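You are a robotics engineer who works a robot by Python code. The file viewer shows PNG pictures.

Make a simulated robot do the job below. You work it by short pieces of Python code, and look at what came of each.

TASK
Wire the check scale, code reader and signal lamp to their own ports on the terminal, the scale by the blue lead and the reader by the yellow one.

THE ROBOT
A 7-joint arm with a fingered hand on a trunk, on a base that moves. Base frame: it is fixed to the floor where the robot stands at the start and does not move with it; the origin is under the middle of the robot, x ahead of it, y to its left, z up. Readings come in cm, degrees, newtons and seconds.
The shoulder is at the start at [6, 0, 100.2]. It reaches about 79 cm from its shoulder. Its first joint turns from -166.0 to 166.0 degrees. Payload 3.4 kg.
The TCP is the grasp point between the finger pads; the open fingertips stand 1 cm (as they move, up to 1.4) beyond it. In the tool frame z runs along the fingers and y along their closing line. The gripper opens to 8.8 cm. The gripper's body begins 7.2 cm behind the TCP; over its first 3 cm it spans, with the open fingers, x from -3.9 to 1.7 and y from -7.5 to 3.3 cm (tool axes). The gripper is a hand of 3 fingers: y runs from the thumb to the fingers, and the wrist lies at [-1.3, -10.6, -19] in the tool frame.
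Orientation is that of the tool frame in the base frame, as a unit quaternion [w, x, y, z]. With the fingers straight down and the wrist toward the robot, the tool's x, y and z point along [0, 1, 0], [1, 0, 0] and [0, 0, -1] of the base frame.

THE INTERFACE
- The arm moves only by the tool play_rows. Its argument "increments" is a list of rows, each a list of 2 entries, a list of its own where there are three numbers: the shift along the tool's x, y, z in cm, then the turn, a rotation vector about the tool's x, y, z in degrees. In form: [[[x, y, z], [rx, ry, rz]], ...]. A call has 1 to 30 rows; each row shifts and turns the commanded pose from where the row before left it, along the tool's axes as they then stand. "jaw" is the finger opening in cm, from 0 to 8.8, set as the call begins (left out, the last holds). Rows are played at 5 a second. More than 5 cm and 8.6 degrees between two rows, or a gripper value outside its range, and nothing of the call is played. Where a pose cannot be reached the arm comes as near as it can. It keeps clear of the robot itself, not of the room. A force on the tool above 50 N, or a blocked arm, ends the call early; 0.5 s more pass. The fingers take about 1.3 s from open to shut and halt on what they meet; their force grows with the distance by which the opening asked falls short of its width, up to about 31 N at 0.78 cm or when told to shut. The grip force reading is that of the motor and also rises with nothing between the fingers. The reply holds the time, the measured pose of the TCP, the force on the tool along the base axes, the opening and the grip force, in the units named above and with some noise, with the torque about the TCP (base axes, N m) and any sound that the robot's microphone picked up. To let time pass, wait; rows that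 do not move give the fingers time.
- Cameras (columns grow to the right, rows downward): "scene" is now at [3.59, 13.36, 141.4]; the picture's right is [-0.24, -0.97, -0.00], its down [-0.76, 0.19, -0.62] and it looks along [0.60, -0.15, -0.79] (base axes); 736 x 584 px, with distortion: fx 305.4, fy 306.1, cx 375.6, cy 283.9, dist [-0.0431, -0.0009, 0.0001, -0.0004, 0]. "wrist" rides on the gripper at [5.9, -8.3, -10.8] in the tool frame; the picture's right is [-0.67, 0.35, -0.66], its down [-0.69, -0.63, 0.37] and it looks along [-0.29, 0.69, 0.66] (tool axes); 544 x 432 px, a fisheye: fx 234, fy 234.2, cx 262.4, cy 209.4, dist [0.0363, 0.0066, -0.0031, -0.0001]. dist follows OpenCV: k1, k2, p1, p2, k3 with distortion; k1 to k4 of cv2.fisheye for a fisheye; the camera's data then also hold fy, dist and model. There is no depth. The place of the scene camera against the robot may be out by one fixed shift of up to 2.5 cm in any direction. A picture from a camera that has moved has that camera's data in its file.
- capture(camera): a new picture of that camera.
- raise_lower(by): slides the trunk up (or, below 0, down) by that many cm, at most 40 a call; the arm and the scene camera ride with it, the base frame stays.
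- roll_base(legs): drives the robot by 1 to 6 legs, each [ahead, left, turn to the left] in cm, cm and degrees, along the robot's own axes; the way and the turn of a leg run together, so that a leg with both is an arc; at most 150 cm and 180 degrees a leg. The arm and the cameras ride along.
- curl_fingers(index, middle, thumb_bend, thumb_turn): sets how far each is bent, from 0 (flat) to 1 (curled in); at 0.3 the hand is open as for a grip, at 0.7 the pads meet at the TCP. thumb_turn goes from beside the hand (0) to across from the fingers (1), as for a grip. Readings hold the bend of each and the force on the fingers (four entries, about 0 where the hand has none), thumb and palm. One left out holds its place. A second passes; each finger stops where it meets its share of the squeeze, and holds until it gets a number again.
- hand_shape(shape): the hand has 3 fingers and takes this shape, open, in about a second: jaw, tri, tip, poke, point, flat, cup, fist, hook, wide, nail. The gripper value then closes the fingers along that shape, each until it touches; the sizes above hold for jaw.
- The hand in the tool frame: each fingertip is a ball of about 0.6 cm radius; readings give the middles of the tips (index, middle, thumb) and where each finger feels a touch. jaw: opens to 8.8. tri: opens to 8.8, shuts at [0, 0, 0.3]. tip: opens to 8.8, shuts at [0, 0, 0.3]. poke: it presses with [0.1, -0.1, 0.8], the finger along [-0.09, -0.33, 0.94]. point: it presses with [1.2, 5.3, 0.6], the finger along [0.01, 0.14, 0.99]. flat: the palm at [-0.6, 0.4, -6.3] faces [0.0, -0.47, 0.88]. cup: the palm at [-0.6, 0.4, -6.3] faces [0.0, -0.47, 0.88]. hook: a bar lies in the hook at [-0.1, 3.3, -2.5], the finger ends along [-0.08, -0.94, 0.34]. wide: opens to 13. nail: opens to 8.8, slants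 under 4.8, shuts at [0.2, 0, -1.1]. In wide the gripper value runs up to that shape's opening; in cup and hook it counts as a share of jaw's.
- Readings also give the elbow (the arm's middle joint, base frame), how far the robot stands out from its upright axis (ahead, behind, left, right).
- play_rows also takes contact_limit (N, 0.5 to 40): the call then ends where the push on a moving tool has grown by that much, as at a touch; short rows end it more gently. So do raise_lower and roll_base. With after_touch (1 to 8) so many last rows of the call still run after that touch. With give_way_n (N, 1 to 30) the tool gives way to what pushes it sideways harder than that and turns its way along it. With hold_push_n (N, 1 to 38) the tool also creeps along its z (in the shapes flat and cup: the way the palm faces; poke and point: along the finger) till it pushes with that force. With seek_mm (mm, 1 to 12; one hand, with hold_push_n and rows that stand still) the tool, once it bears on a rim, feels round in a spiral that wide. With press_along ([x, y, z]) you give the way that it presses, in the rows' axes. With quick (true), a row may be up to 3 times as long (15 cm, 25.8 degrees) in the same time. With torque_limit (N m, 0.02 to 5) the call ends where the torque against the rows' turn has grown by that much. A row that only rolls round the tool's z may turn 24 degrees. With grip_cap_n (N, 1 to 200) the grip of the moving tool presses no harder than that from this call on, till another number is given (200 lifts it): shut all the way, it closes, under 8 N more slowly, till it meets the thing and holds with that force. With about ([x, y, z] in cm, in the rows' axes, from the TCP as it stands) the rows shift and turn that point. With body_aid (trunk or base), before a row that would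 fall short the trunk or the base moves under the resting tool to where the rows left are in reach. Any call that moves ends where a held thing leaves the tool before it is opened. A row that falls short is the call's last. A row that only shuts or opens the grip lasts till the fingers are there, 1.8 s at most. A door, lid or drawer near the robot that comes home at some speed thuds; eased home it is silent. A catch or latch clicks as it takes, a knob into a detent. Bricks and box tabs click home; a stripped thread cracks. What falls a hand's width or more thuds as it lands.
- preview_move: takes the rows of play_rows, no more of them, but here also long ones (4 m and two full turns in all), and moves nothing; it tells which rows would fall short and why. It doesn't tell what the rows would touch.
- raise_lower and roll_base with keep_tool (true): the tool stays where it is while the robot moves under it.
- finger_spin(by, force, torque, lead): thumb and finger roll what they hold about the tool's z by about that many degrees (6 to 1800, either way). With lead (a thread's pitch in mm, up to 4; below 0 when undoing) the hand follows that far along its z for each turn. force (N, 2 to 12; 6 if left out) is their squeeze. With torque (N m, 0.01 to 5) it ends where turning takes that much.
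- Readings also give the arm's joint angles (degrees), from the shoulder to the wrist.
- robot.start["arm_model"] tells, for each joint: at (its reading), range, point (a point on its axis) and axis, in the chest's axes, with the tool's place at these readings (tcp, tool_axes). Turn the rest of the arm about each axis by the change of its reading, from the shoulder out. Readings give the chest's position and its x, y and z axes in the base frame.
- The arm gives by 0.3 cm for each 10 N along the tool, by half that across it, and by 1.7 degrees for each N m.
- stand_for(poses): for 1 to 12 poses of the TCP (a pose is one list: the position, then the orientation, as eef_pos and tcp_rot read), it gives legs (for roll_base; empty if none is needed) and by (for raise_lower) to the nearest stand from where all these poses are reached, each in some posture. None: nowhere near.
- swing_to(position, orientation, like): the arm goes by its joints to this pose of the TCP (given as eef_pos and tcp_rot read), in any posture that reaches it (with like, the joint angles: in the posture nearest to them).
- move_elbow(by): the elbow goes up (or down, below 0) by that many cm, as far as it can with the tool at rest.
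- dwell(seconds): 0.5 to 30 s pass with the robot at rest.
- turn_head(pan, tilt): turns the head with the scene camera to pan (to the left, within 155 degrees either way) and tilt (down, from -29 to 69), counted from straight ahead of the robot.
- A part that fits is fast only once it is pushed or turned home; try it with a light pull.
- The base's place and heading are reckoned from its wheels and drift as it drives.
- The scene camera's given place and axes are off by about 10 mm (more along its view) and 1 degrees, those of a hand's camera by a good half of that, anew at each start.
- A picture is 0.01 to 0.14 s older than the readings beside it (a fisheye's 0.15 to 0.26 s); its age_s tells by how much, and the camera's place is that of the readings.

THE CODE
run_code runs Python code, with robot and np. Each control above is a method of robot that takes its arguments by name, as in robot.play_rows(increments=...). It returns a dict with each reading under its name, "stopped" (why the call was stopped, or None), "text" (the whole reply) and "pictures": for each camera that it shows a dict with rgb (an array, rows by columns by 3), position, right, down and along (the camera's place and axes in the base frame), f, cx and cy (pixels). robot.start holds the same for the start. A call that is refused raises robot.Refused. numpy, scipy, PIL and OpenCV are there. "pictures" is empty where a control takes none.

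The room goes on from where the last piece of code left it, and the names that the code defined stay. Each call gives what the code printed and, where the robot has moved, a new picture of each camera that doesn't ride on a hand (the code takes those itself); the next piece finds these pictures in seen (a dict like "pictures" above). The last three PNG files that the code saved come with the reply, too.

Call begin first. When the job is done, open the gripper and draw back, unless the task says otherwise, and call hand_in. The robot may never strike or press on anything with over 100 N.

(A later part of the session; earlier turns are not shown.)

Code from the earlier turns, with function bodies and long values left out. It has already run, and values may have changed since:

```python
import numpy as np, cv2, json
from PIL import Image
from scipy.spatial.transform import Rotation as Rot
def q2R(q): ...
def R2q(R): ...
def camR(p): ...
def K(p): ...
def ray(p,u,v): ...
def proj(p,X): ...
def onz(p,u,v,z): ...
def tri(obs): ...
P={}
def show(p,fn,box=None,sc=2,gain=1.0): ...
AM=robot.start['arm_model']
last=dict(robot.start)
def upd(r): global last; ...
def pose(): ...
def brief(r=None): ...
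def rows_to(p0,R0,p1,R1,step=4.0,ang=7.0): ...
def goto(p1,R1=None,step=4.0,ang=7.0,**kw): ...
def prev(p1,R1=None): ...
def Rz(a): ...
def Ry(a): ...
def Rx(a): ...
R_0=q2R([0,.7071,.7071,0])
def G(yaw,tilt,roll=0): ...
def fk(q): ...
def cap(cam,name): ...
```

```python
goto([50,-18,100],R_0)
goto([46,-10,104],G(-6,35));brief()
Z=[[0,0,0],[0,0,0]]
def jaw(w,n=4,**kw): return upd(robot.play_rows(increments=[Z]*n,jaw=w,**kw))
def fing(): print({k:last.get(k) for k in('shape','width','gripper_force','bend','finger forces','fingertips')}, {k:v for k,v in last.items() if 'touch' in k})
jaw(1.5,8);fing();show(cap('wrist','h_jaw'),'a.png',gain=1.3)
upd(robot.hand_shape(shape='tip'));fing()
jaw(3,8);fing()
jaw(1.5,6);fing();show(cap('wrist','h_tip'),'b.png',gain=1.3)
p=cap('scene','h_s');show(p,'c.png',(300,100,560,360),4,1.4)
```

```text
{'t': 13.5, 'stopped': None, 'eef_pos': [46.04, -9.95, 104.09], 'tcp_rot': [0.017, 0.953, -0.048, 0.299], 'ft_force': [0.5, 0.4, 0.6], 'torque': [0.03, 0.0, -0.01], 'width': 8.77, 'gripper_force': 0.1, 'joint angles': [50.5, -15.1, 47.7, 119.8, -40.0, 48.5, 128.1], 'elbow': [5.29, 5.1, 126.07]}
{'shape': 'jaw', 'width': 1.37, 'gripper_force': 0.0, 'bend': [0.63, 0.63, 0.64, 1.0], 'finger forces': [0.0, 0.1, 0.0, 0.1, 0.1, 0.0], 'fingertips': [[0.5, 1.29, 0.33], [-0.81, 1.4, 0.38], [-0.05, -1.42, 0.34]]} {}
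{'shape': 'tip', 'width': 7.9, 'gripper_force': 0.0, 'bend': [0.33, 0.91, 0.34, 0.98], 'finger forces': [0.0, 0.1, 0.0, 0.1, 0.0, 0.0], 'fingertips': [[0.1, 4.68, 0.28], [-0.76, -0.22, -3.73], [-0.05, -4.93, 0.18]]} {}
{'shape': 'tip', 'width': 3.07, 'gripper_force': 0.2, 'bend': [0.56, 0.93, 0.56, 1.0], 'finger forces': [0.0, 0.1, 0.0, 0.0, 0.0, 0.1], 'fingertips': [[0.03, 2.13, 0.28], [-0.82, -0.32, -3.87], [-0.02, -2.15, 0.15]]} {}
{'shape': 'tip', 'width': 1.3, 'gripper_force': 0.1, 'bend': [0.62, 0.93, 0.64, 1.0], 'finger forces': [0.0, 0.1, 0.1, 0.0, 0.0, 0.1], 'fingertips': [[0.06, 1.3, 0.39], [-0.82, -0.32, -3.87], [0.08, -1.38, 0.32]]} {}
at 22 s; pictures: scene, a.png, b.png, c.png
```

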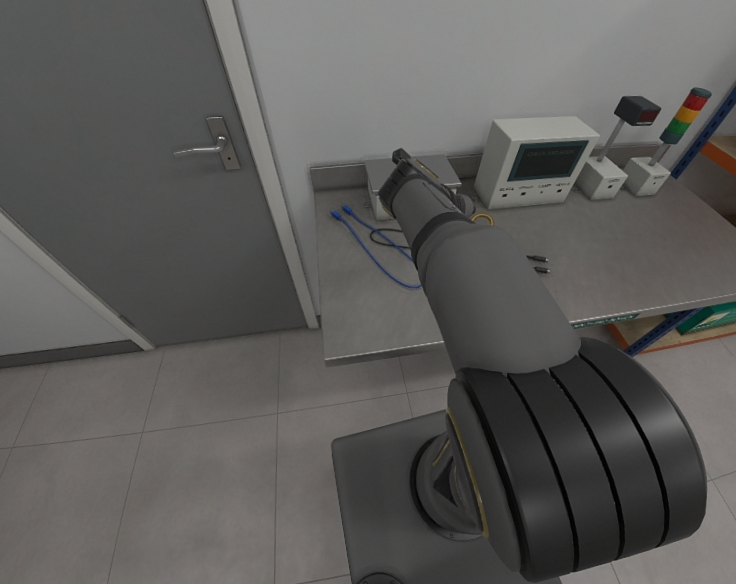

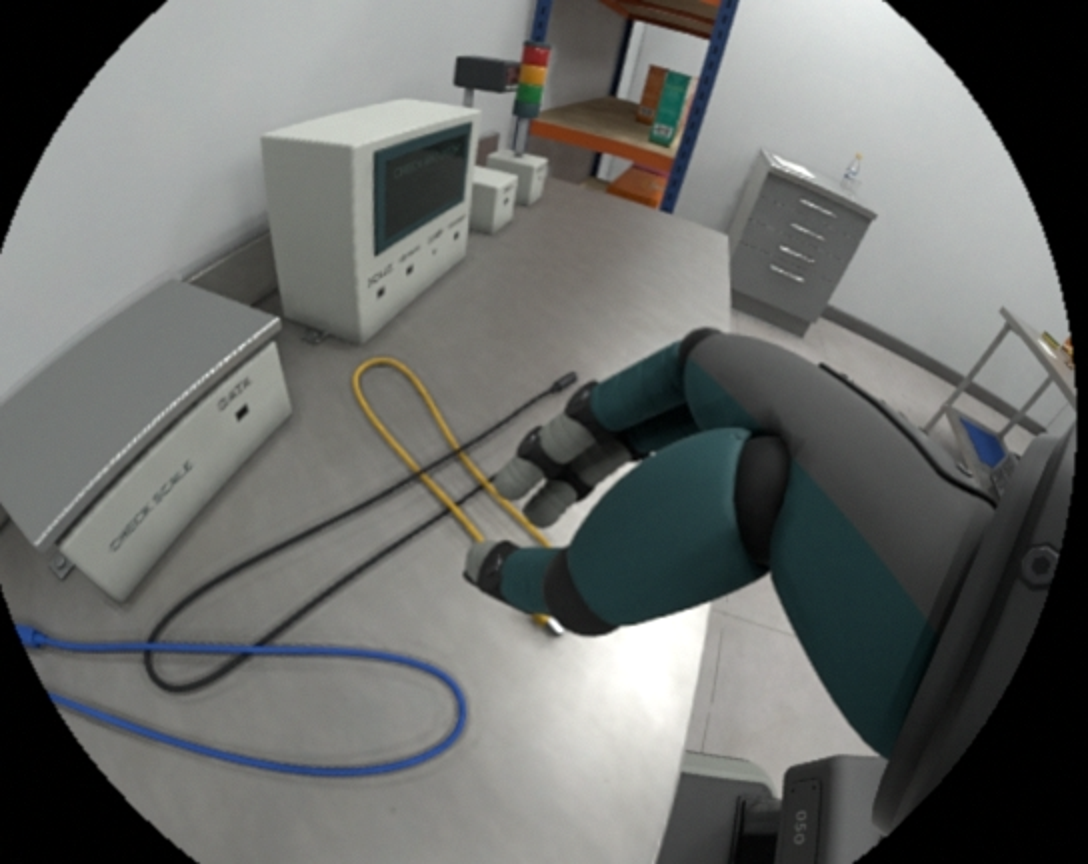

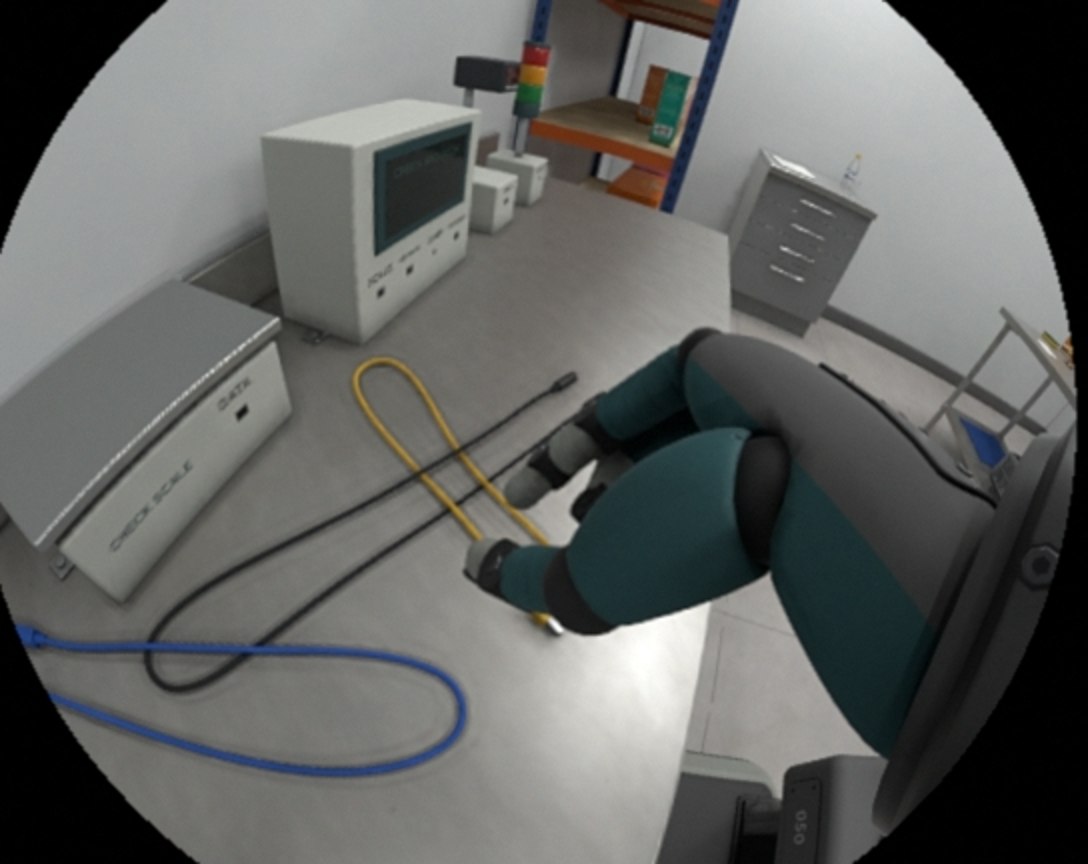

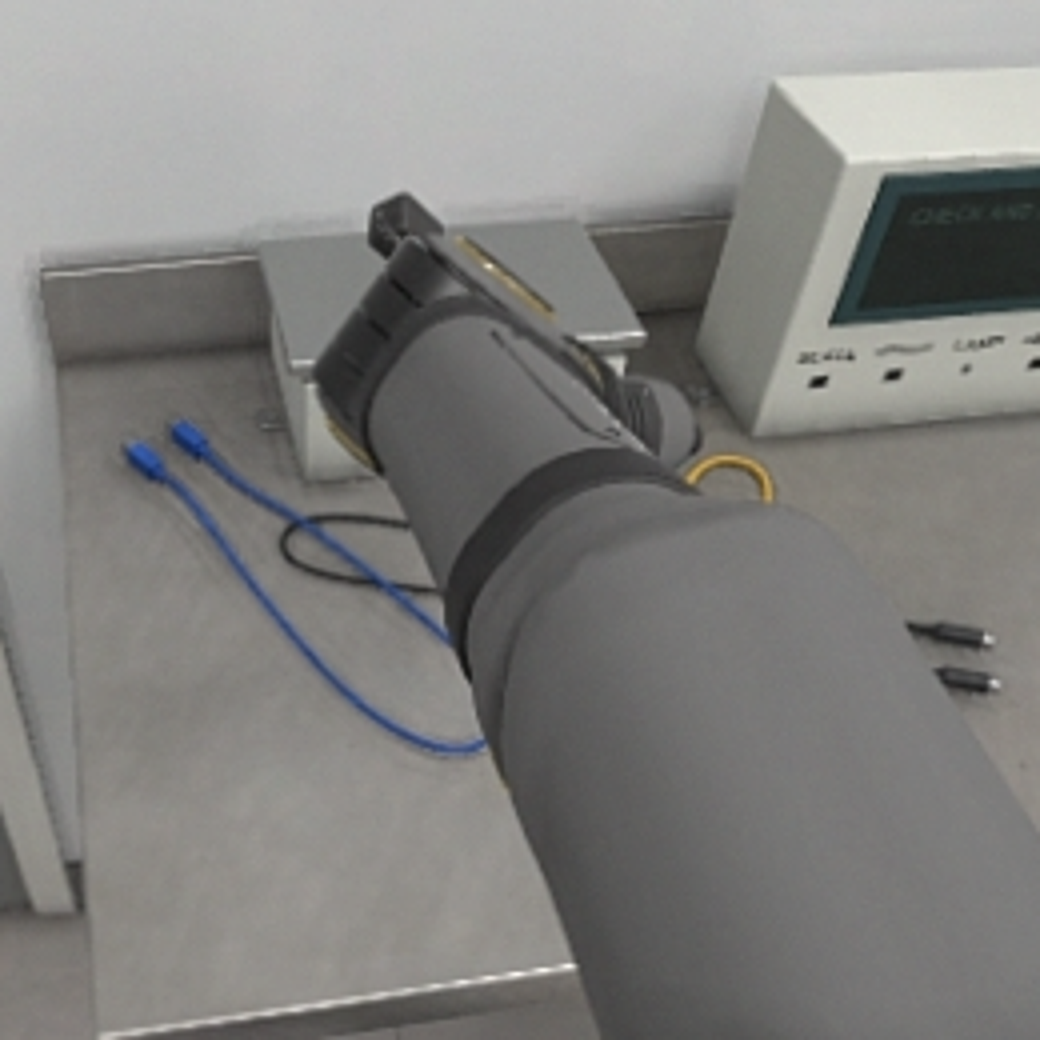

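```python
views=[([56,-14,94],-6,40),([62,-20,89.5],-6,40),([55,-24,90],25,35),([57,-31,93],-25,45),([60,-40,89.5],-6,40),([52,-36,92],25,25),([54,-28,99],10,55),([60,-16,90],35,40)]
ims=[]
for i,(p_,y_,t_) in enumerate(views):
    r=goto(p_,G(y_,t_),contact_limit=10) 
    if r['stopped']: brief();break
    robot.dwell(seconds=0.5);upd(robot.dwell(seconds=0.5))
    print(last['eef_pos'],last['joint angles'])
    ims.append(cap('wrist','c%d'%i)['rgb'])
def grid(ims,fn,nc=3,gain=1.3):
    ims=list(ims)
    while len(ims)%nc: ims.append(np.zeros_like(ims[0]))
    a=np.vstack([np.hstack(ims[i:i+nc]) for i in range(0,len(ims),nc)])
    Image.fromarray(np.clip(a*gain,0,255).astype(np.uint8)).save(fn)
grid(ims,'a.png')
```

```text
[55.92, -13.99, 93.94] [45.6, 25.5, 49.0, 109.6, -88.2, 55.0, 164.0]
[61.88, -20.12, 89.5] [41.7, 43.3, 41.9, 91.9, -97.3, 53.2, 159.7]
[55.06, -24.0, 89.93] [65.8, 29.8, 42.4, 108.2, -99.2, 13.2, 134.0]
[57.0, -30.86, 93.07] [49.4, 40.9, 40.5, 89.2, -94.2, 58.9, 164.9]
[60.04, -40.04, 89.25] [56.6, 54.3, 38.3, 70.8, -92.1, 35.4, 133.7]
[51.99, -35.94, 92.05] [83.9, 45.9, 60.1, 88.7, -67.5, 30.8, 74.9]
[53.92, -27.95, 99.03] [92.7, 29.5, 68.4, 113.1, -126.0, 20.3, 172.0]
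[60.03, -16.12, 90.02] [69.9, 43.5, 60.3, 105.3, -109.3, 20.2, 132.7]
at 70 s; pictures: scene, a.png
```

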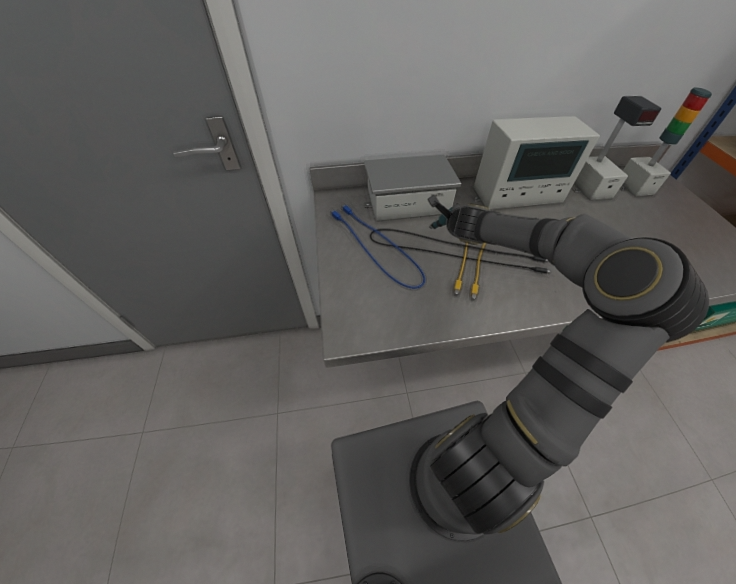

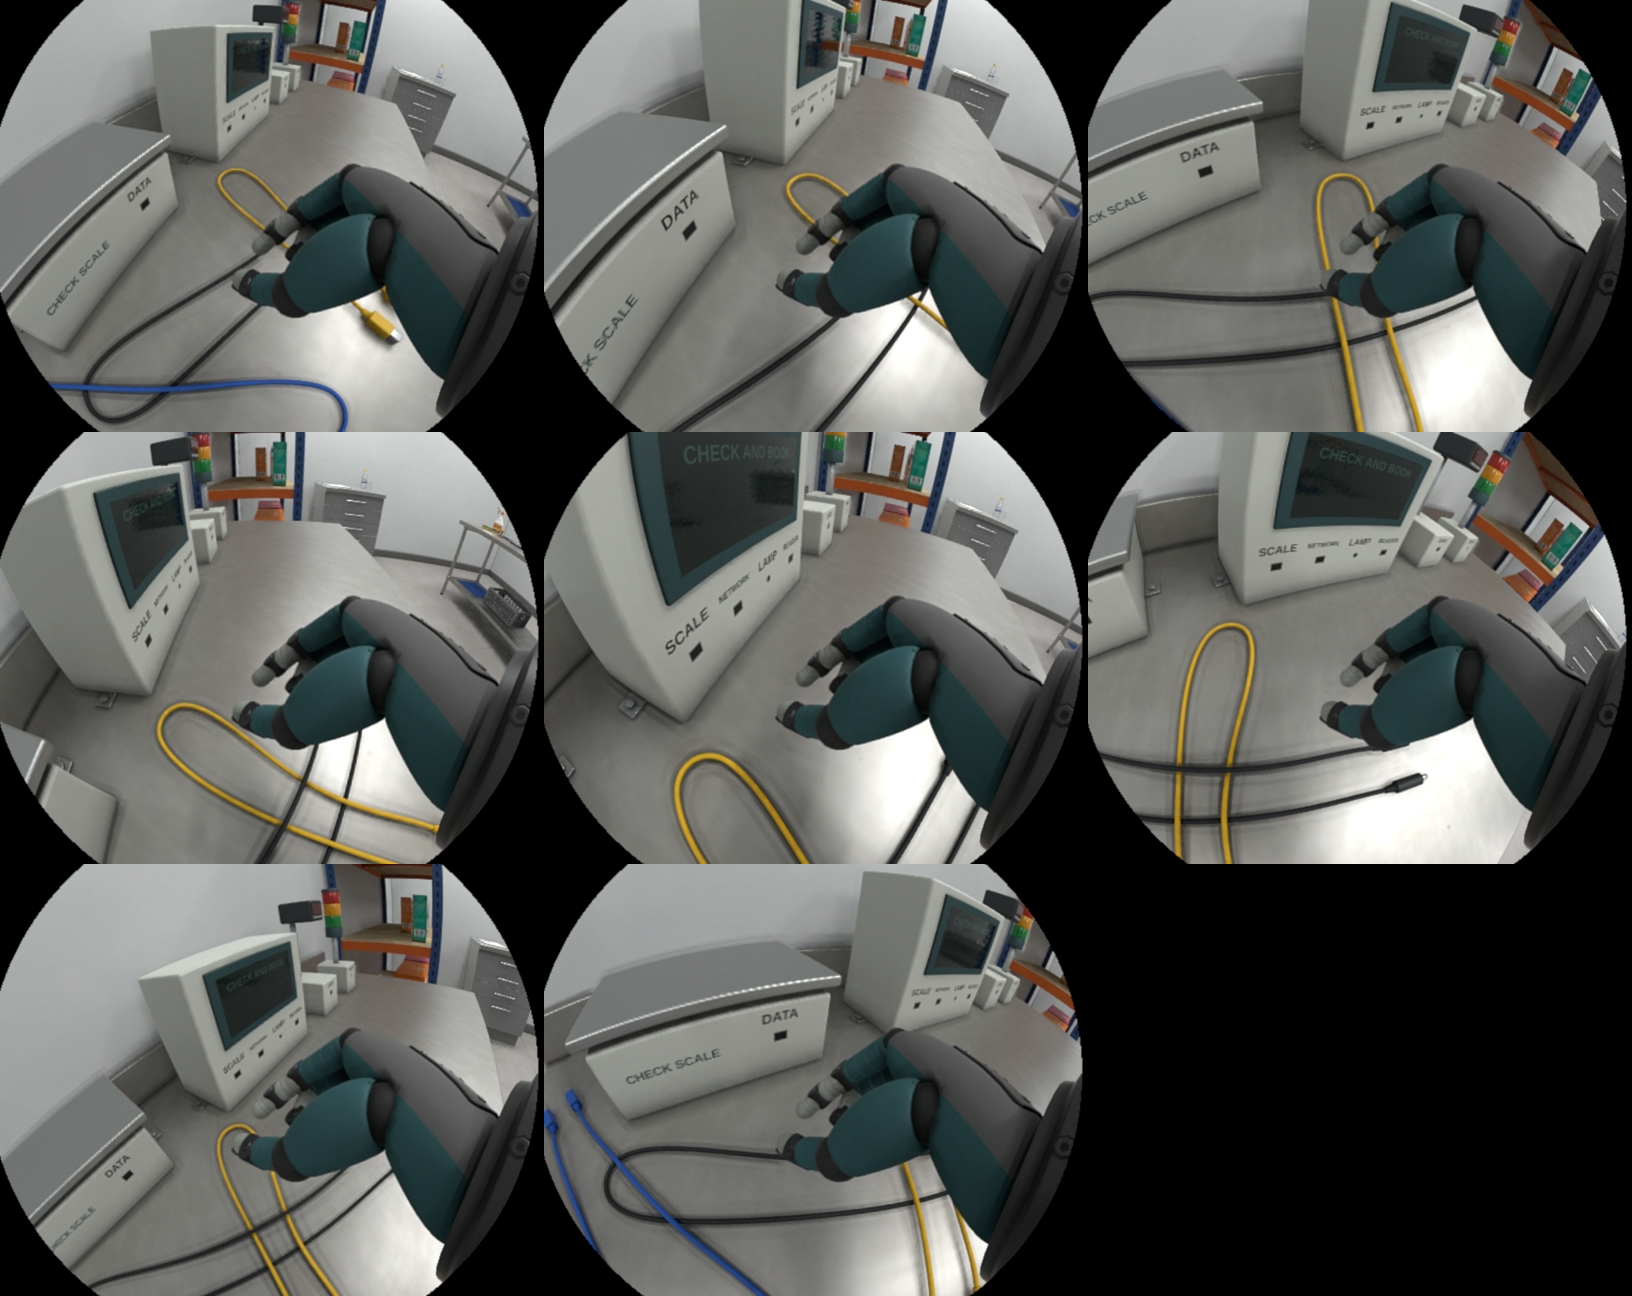

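```python
from scipy import ndimage as ndi
from scipy.optimize import least_squares
def blob(p,u,v,rad=10):
    g=p['rgb'].astype(float).mean(2);u0,v0=int(round(u)),int(round(v))
    x0,y0=max(u0-rad,0),max(v0-rad,0);w=g[y0:v0+rad+1,x0:u0+rad+1]
    bg=np.percentile(w,70);yy,xx=np.mgrid[:w.shape[0],:w.shape[1]]
    d=ndi.gaussian_filter(w,0.7)+1.5*np.hypot(xx+x0-u,yy+y0-v);iy,ix=np.unravel_index(d.argmin(),d.shape);lo=w[iy,ix]
    lab,n=ndi.label(w<(bg+lo)/2);m=lab==lab[iy,ix];m2=ndi.binary_dilation(m,iterations=1)
    wt=np.clip((bg-w)/(bg-lo)*1.25-0.15,0,1)*m2
    return (wt*xx).sum()/wt.sum()+x0,(wt*yy).sum()/wt.sum()+y0,int(m.sum())
seed={'c0':{'sc':(145,204),'tS':(229,128),'tN':(243,117)},
'c1':{'sc':(145,229),'tS':(254,121),'tN':(267,109)},
'c2':{'sc':(117,171),'tS':(282,125),'tN':(311,120),'tL':(333,116),'tR':(351,113)},
'c3':{'tS':(148,208),'tN':(166,177),'tL':(180,154),'tR':(190,137)},
'c4':{'tS':(152,219),'tN':(194,176),'tL':(224,146),'tR':(246,127)},
'c5':{'tS':(188,134),'tN':(232,127),'tL':(267,123),'tR':(295,120)},
'c6':{'sc':(127,311),'tS':(238,210),'tN':(261,189),'tL':(280,172),'tR':(297,158)},
'c7':{'sc':(236,171),'tS':(373,141),'tN':(394,137),'tL':(411,134),'tR':(425,132)},
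'w1':{'sc':(242,138),'tS':(310,222)},'w2':{'sc':(299.5,95.5)},'w3':{'sc':(174,35),'tS':(270,143)},'w5':{'sc':(264,147),'tN':(391,317),'tL':(403.5,336)},'w0':{'sc':(221,122),'tS':(267,176.5)},'h_tip':{'sc':(121,205.5),'tS':(190,146),'tN':(205,135),'tR':(228,118)}}
obs=[]
for n,d in seed.items():
    for k,(u,v) in d.items():
        a,b,m=blob(P[n],u,v);obs.append((n,k,a,b,m))
def corr(p,x):
    q=dict(p);R=camR(p);q['position']=p['position']+R@x[:3];R2=R@Rot.from_rotvec(np.radians(x[3:6])).as_matrix()
    q['right'],q['down'],q['along']=R2.T;return q
keys=['sc','tS','tN','tL','tR']
X0=np.array([tri([(P[n],a,b) for n,kk,a,b,m in obs if kk==k])[0] for k in keys]);print(X0.round(2))
def res(x):
    X=x[6:].reshape(-1,3);return np.concatenate([proj(corr(P[n],x),X[keys.index(k)])[0]-[a,b] for n,k,a,b,m in obs]+[x[:3]/2,x[3:6]/2])
x0=np.r_[np.zeros(6),X0.ravel()];print(np.std(res(x0)))
s=least_squares(res,x0,loss='soft_l1',f_scale=0.5);print(s.x[:6].round(3),np.std(s.fun));print(s.x[6:].reshape(-1,3).round(2))
for o,e in zip(obs,s.fun[:-6].reshape(-1,2)):print(o[0],o[1],np.round(o[2:],1),e.round(2))
print(np.sqrt(np.diag(np.linalg.inv(s.jac.T@s.jac)))[:9]*0.4)
```

```text
[[ 70.63 -20.19  88.81]
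 [ 68.54 -41.32  88.85]
 [ 67.56 -46.76  89.13]
 [ 66.44 -51.63  89.81]
 [ 64.91 -56.3   90.26]]
2.465727388433018
[ 0.08  -0.387  0.961 -0.299 -0.589 -0.479] 1.3790045408900913
[[ 70.65 -20.36  88.52]
 [ 68.78 -41.32  88.54]
 [ 68.25 -47.3   88.53]
 [ 67.62 -53.08  88.67]
 [ 67.02 -58.92  88.68]]
c0 sc [144.6 203.7  56. ] [0.12 0.43]
c0 tS [228.8 127.9  12. ] [0.2  0.36]
c0 tN [243.  116.5  10. ] [0.24 0.4 ]
c1 sc [145.1 230.  130. ] [0.05 0.11]
c1 tS [252.9 121.5  18. ] [0.36 0.25]
c1 tN [267.5 108.7  11. ] [0.39 0.27]
c2 sc [117.1 171.1 110. ] [-0.6  -0.09]
c2 tS [281.7 125.   37. ] [-0.18  0.22]
c2 tN [310.3 119.4  25. ] [-0.2   0.36]
c2 tL [332.8 115.6   8. ] [-0.02  0.12]
c2 tR [350.8 112.9  12. ] [0.1  0.35]
c3 tS [148.  208.4  44. ] [-0.34 -0.1 ]
c3 tN [165.4 176.9  26. ] [-0.24 -0.12]
c3 tL [179.2 153.8   5. ] [-0.04 -0.31]
c3 tR [190.1 136.6  12. ] [ 0.36 -0.29]
c4 tS [151.6 219.6 119. ] [-0.05 -0.24]
c4 tN [193.5 175.7  69. ] [-0.12  0.  ]
c4 tL [224.1 146.1  12. ] [-0.14  0.  ]
c4 tR [246.2 126.   23. ] [0.23 0.17]
c5 tS [187.8 134.3  68. ] [ 0.15 -0.36]
c5 tN [231.4 127.1  47. ] [ 0.15 -0.21]
c5 tL [266.8 122.6  10. ] [-0.19 -0.33]
c5 tR [294.8 120.   23. ] [ 0.01 -0.06]
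c6 sc [127.3 311.   58. ] [ 0.52 -0.04]
c6 tS [237.2 210.   26. ] [0.17 0.05]
c6 tN [260.5 189.1  21. ] [0.16 0.12]
c6 tL [280.1 171.8   6. ] [0.04 0.06]
c6 tR [296.4 157.7  12. ] [0.13 0.13]
c7 sc [236.1 171.2  97. ] [-0.11 -0.62]
c7 tS [372.4 141.   22. ] [-0.2  -0.26]
c7 tN [393.8 137.   17. ] [-0.18 -0.11]
c7 tL [410.8 134.1   5. ] [ 0.08 -0.37]
c7 tR [432.3 136.3  90. ] [-7.66 -4.46]
w1 sc [241.4 138.3  23. ] [0.03 0.16]
w1 tS [309.3 221.6  18. ] [-0.25  0.28]
w2 sc [299.1  95.6  38. ] [-0.56 -0.09]
w3 sc [173.8  34.7  36. ] [-0.06 -0.24]
w3 tS [269.7 142.8  56. ] [-0.49 -0.11]
w5 sc [263.7 147.1 120. ] [1.94 1.22]
w5 tN [390.3 316.3  29. ] [ 0.44 -0.16]
w5 tL [410.3 332.9 142. ] [-6.29  2.57]
w0 sc [220.7 121.7   9. ] [ 0.29 -0.47]
w0 tS [266.8 176.5  11. ] [ 0.31 -0.31]
h_tip sc [120.5 205.8  24. ] [-0.09  0.45]
h_tip tS [190.  145.7  10. ] [0.22 0.06]
h_tip tN [204.3 134.6   8. ] [ 0.3  -0.01]
h_tip tR [235.8 117.5  96. ] [-7.62 -0.14]
[0.04633353 0.05496678 0.0643184  0.0642994  0.06763515 0.06573001
 0.0524289  0.03814428 0.09227338]
at 70 s; pictures: none, as the robot has not moved
```

```python
bad={('c7','tR'),('w5','tL'),('h_tip','tR'),('w5','sc'),('w5','tN')}
obs=[o for o in obs if (o[0],o[1]) not in bad]
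s=least_squares(res,x0,loss='soft_l1',f_scale=0.5);print(s.x[:6].round(3),np.std(s.fun[:-6]));print(s.x[6:].reshape(-1,3).round(2))
XC=s.x[:6].copy();PORT=dict(zip(keys,s.x[6:].reshape(-1,3)))
ms=[];Rs=[]
for n in ['c%d'%i for i in range(8)]:
    p=P[n];t=np.array(p['r']['eef_pos']);R=q2R(p['r']['tcp_rot'])
    ms.append(R.T@(p['position']-t));Rs.append(R.T@camR(p))
print(np.round(ms,2));print(np.round([Rot.from_matrix(Rs[0].T@r).as_rotvec(degrees=True) for r in Rs],2))
toolcam=dict(P['c0']);toolcam['position']=np.mean(ms,0);Rm=Rot.from_matrix(Rs).mean().as_matrix();toolcam['right'],toolcam['down'],toolcam['along']=Rm.T
TC=corr(toolcam,XC);print(TC['position'])
def mark(p,pts,fn,box,sc=6,gain=1.3,cam=None,circ=None,lines=None):
    cam=cam or p
    a=np.clip(p['rgb'].astype(float)*gain,0,255).astype(np.uint8)[box[1]:box[3],box[0]:box[2]]
    a=cv2.resize(a,None,fx=sc,fy=sc,interpolation=cv2.INTER_CUBIC)
    f=lambda uv:(int(round((uv[0]-box[0]+.5)*sc-.5)),int(round((uv[1]-box[1]+.5)*sc-.5)))
    for X in pts:
        uv=proj(cam,X)[0];cv2.drawMarker(a,f(uv),(255,0,0),cv2.MARKER_CROSS,10,1)
        if circ: cv2.circle(a,f(uv),int(sc*cam['f']*circ/np.linalg.norm(X-cam['position'])),(255,0,0),1)
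    for A,B in (lines or []): cv2.line(a,f(proj(cam,A)[0]),f(proj(cam,B)[0]),(255,0,0),1,cv2.LINE_AA)
    Image.fromarray(a).save(fn)
mark(P['c7'],np.array(P['c7']['r']['fingertips']),'a.png',(210,200,330,320),8,cam=TC,circ=0.6)
print(P['c7']['r']['fingertips'])
```

```text
[ 0.068 -0.481  0.927 -0.353 -0.515 -0.419] 0.22188141094434843
[[ 70.65 -20.4   88.62]
 [ 68.74 -41.32  88.64]
 [ 68.2  -47.29  88.64]
 [ 67.61 -53.16  88.69]
 [ 67.03 -58.98  88.74]]
[[  5.91  -8.28 -10.78]
 [  5.88  -8.41 -10.7 ]
 [  5.94  -8.25 -10.72]
 [  5.83  -8.31 -10.64]
 [  5.93  -8.37 -10.87]
 [  5.85  -8.36 -10.85]
 [  5.98  -8.21 -10.84]
 [  5.98  -8.34 -10.73]]
[[-0.    0.   -0.  ]
 [ 0.01  0.03 -0.06]
 [-0.08  0.2  -0.08]
 [-0.13  0.17 -0.14]
 [-0.16  0.18  0.01]
 [-0.07  0.03 -0.05]
 [-0.15 -0.01 -0.02]
 [-0.14  0.19 -0.08]]
[  5.9309572   -7.34592024 -10.37519932]
[[0.06, 1.3, 0.39], [-0.82, -0.32, -3.87], [0.08, -1.38, 0.32]]
at 70 s; pictures: a.png
```

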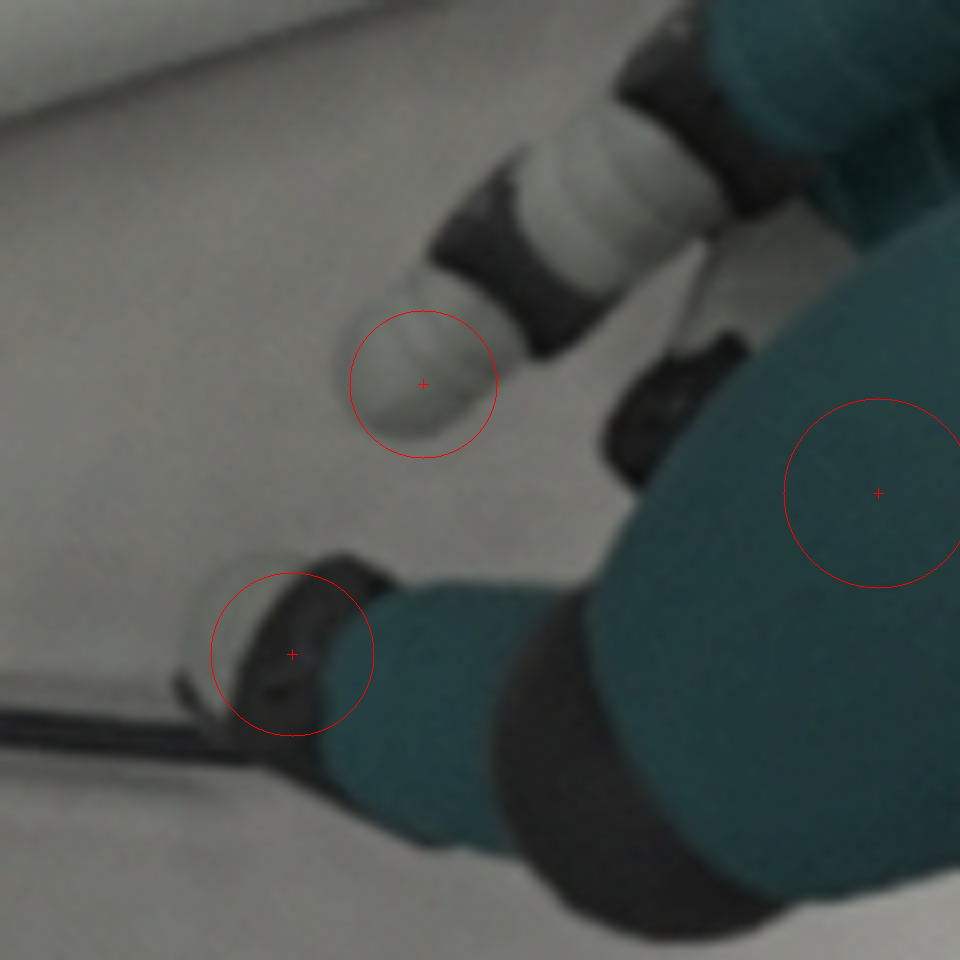

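```python
LIM=np.array(AM['range'])
def chest():
    return np.array(last['chest position']),np.array(last['chest axes']).T
def ik(p,R,q0,ch=None,w3=0.02):
    c,Rc=ch or chest();pl=Rc.T@(np.array(p)-c);Rl=Rc.T@R
    def f(q):
        t,r,_=fk(q);return np.r_[t-pl,Rot.from_matrix(r.T@Rl).as_rotvec()*30,w3*(q[2]-q0[2])*0.1]
    s=least_squares(f,np.clip(q0,LIM[:,0]+1,LIM[:,1]-1),bounds=(LIM[:,0],LIM[:,1]))
    return s.x.round(1),round(float(np.linalg.norm(s.fun[:6])),2)
def iks(p,R,ch=None,q3s=(0,)):
    for q3 in q3s:
      out=[]
      for w in([60,50,0],[-60,-50,0],[120,-50,0],[-120,50,0],[60,50,120],[-60,50,120],[60,-50,-120],[-60,50,-120]):
        q,e=ik(p,R,np.array([20,40,q3,80]+w,float),ch)
        if e<0.3 and not any(np.abs(q-o).max()<5 for o in out): out.append(q)
      print('  ',q3,[list(map(int,o)) for o in out])
for nm,p_,R_ in[('blue',[76,5,85],G(30,40)),('scale',[68,-20,89],G(-5.5,40)),('tS',[66,-41,89],G(-5.5,40)),('yel',[42,-17,85],G(195,40)),('yel2',[42,-17,85],G(15,0)),('blk',[43,-41,85],G(-120,40))]:
    print(nm);iks(p_,R_)
```

```text
blue
   0 [[-8, 61, 0, 55, -57, 25, 127], [-8, 61, 0, 55, 122, -25, -52], [-28, 68, -42, 55, -164, -19, -93]]
scale
   0 [[9, 48, 0, 70, -64, 38, 145], [9, 48, 0, 70, 115, -38, -34], [-22, 63, -58, 70, -164, -27, -78]]
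tS
   0 [[31, 66, 0, 38, -38, 30, 103], [31, 66, 0, 38, 141, -30, -76], [18, 70, -39, 38, -164, -28, -98]]
yel
   0 []
yel2
   0 [[12, 13, 0, 124, -58, 38, 108], [12, 13, 0, 124, 121, -38, -71], [-54, 40, -76, 124, -164, -25, -129]]
blk
   0 []
at 70 s; pictures: none, as the robot has not moved
```

```python
_cap0=cap
def cap(cam,name,settle=True):
    if settle: upd(robot.dwell(seconds=0.5))
    r=robot.capture(camera=cam);p=r['pictures'][cam]
    if cam=='wrist':
        Rt=camR(p)@camR(toolcam).T;tt=p['position']-Rt@toolcam['position']
        p=corr(p,XC);p['tcp']=tt;p['Rt']=Rt
    p['r']=dict(last);P[name]=p;return p
for n in list(P):
    if P[n]['model']=='fisheye' and 'tcp' not in P[n]:
        p=P[n];Rt=camR(p)@camR(toolcam).T;tt=p['position']-Rt@toolcam['position'];p=corr(p,XC);p['tcp']=tt;p['Rt']=Rt;P[n]=p
def swing(p,R,like):
    q,e=ik(p,R,np.array(like,float));print('ik',q,e)
    r=upd(robot.swing_to(position=[float(a) for a in p],orientation=R2q(R),like=[float(a) for a in q]));brief();return r
goto([52,-10,110],G(25,35))
swing([56,-2,110],G(25,35),[0,30,0,80,120,-30,-50])
```

```text
ik [ -4.2   0.3   0.   98.7 143.8 -42.6 -80.2] 0.0
{'t': 76.7, 'stopped': None, 'eef_pos': [55.94, -1.92, 109.91], 'tcp_rot': [-0.066, 0.931, 0.206, 0.294], 'ft_force': [0.0, 0.1, 0.1], 'torque': [0.0, 0.03, 0.0], 'width': 1.3, 'gripper_force': 0.2, 'joint angles': [21.9, 0.4, 26.2, 98.5, 143.8, -42.8, -80.1], 'elbow': [9.3, 0.31, 126.07]}
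at 77 s; pictures: scene
```

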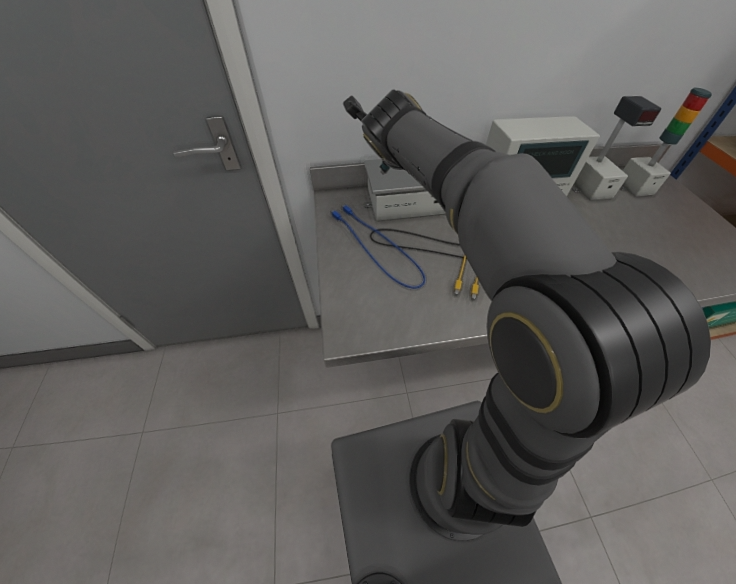

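```python
goto([67,4,98],G(25,35));brief()
a=cap('wrist','b0')
goto([72,7,91],G(25,35));brief()
b=cap('wrist','b1')
goto([72,11,91],G(0,30));brief()
c=cap('wrist','b2')
show(a,'a.png',gain=1.3);show(b,'b.png',gain=1.3);show(c,'c.png',gain=1.3)
```

```text
{'t': 78.3, 'stopped': None, 'eef_pos': [67.25, 3.96, 97.98], 'tcp_rot': [-0.066, 0.931, 0.206, 0.293], 'ft_force': [0.4, -0.1, -1.0], 'torque': [0.0, 0.02, 0.0], 'width': 1.3, 'gripper_force': 0.1, 'joint angles': [6.5, 32.9, 23.9, 79.8, 115.2, -44.4, -54.5], 'elbow': [22.64, -0.28, 120.36]}
{'t': 80.0, 'stopped': None, 'eef_pos': [71.81, 7.02, 91.02], 'tcp_rot': [-0.063, 0.932, 0.208, 0.292], 'ft_force': [-0.9, 0.7, 0.4], 'torque': [0.02, -0.02, 0.01], 'width': 1.3, 'gripper_force': 0.0, 'joint angles': [-0.9, 50.7, 21.2, 63.6, 109.3, -45.7, -50.9], 'elbow': [28.22, 1.49, 114.29]}
off by [-0.06 -1.11 -0.06] 6.5
{'t': 82.3, 'stopped': None, 'eef_pos': [71.94, 9.89, 90.94], 'tcp_rot': [-0.015, 0.961, 0.053, 0.27], 'ft_force': [0.1, -0.1, -0.3], 'torque': [0.01, 0.0, 0.01], 'width': 1.3, 'gripper_force': 0.1, 'joint angles': [-17.0, 73.9, 16.1, 17.4, 119.1, -75.6, -57.5], 'elbow': [30.58, 8.54, 103.74]}
at 83 s; pictures: scene, a.png, b.png, c.png
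```

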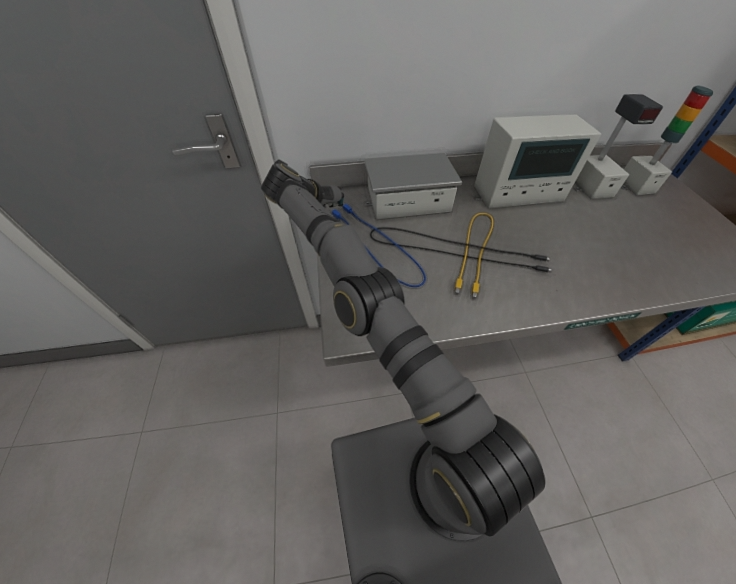

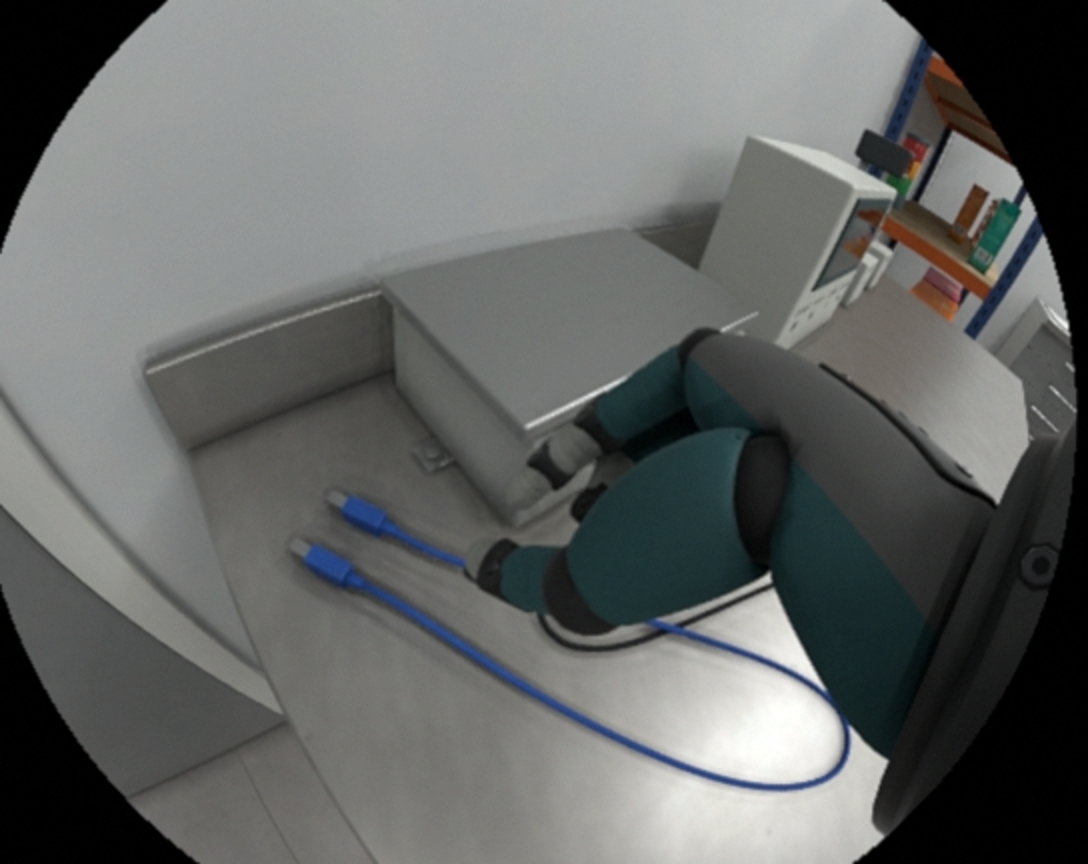

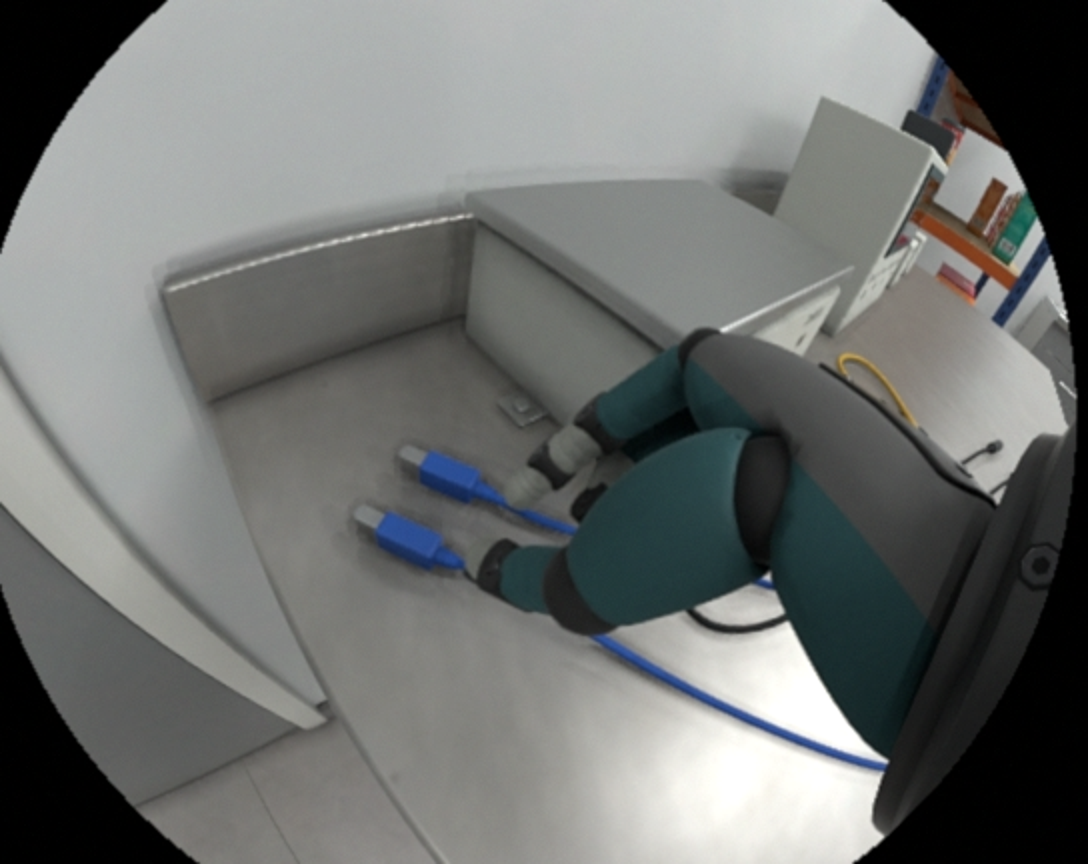

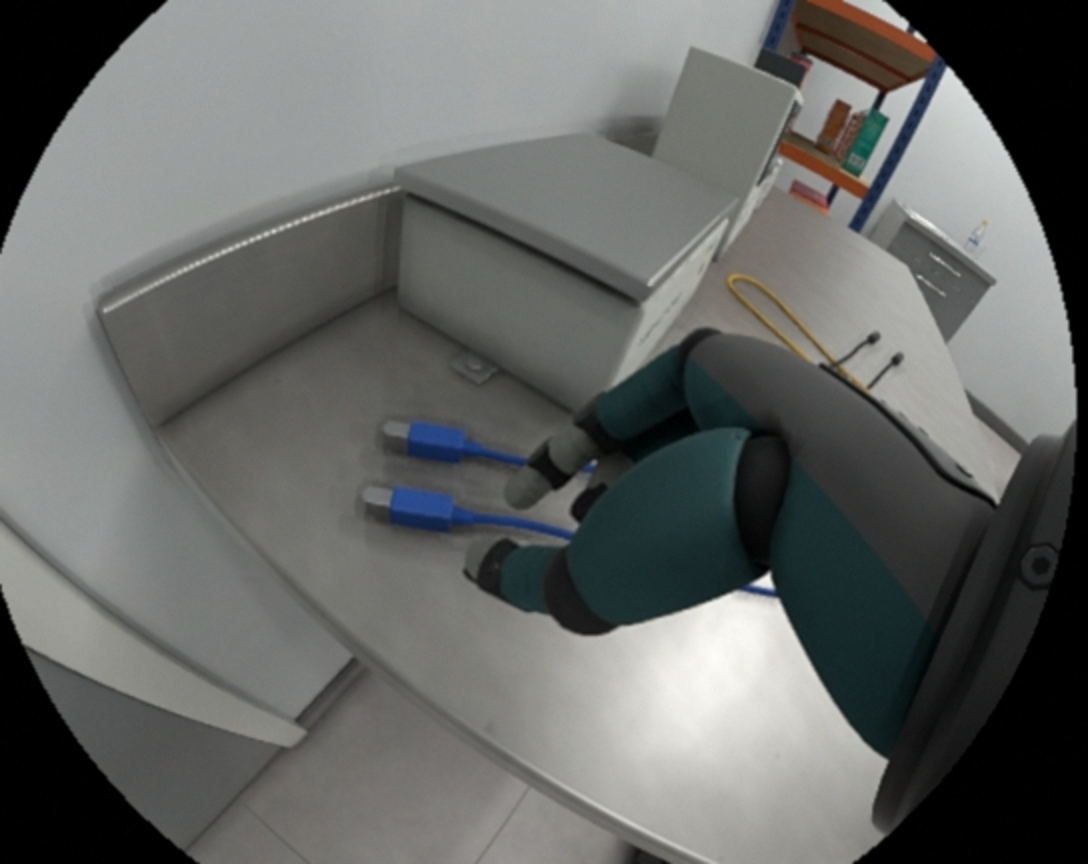

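```python
def rect(p,o,ex,ey,w,h,ppc=40,gain=1.3,cam=None):
    cam=cam or p
    xs=(np.arange(int(w*ppc))+.5)/ppc-w/2;ys=(np.arange(int(h*ppc))+.5)/ppc-h/2
    A,B=np.meshgrid(xs,ys);X=np.array(o)+A[...,None]*np.array(ex)+B[...,None]*np.array(ey)
    uv=proj(cam,X.reshape(-1,3)).reshape(A.shape+(2,)).astype(np.float32)
    return np.clip(cv2.remap(p['rgb'],uv[...,0],uv[...,1],cv2.INTER_CUBIC)*gain,0,255).astype(np.uint8)
def gridlines(a,ppc,step=1):
    a=a.copy();h,w=a.shape[:2]
    for i in range(-40,41):
        for j in range(-40,41):
            x=int(w/2+i*step*ppc);y=int(h/2+j*step*ppc)
            if 0<=x<w and 0<=y<h: cv2.drawMarker(a,(x,y),(255,0,0) if i or j else (0,255,0),cv2.MARKER_CROSS,5 if i or j else 12,1)
    return a
show(P['b1'],'a.png',(165,210,265,300),10,1.4)
show(P['b2'],'b.png',(165,195,265,285),10,1.4)
grid([gridlines(rect(P[n],[77,6,85],[0,-1,0],[-1,0,0],12,12),40) for n in('b0','b1','b2')],'c.png',3,1)
```

```text
at 83 s; pictures: a.png, b.png, c.png
```

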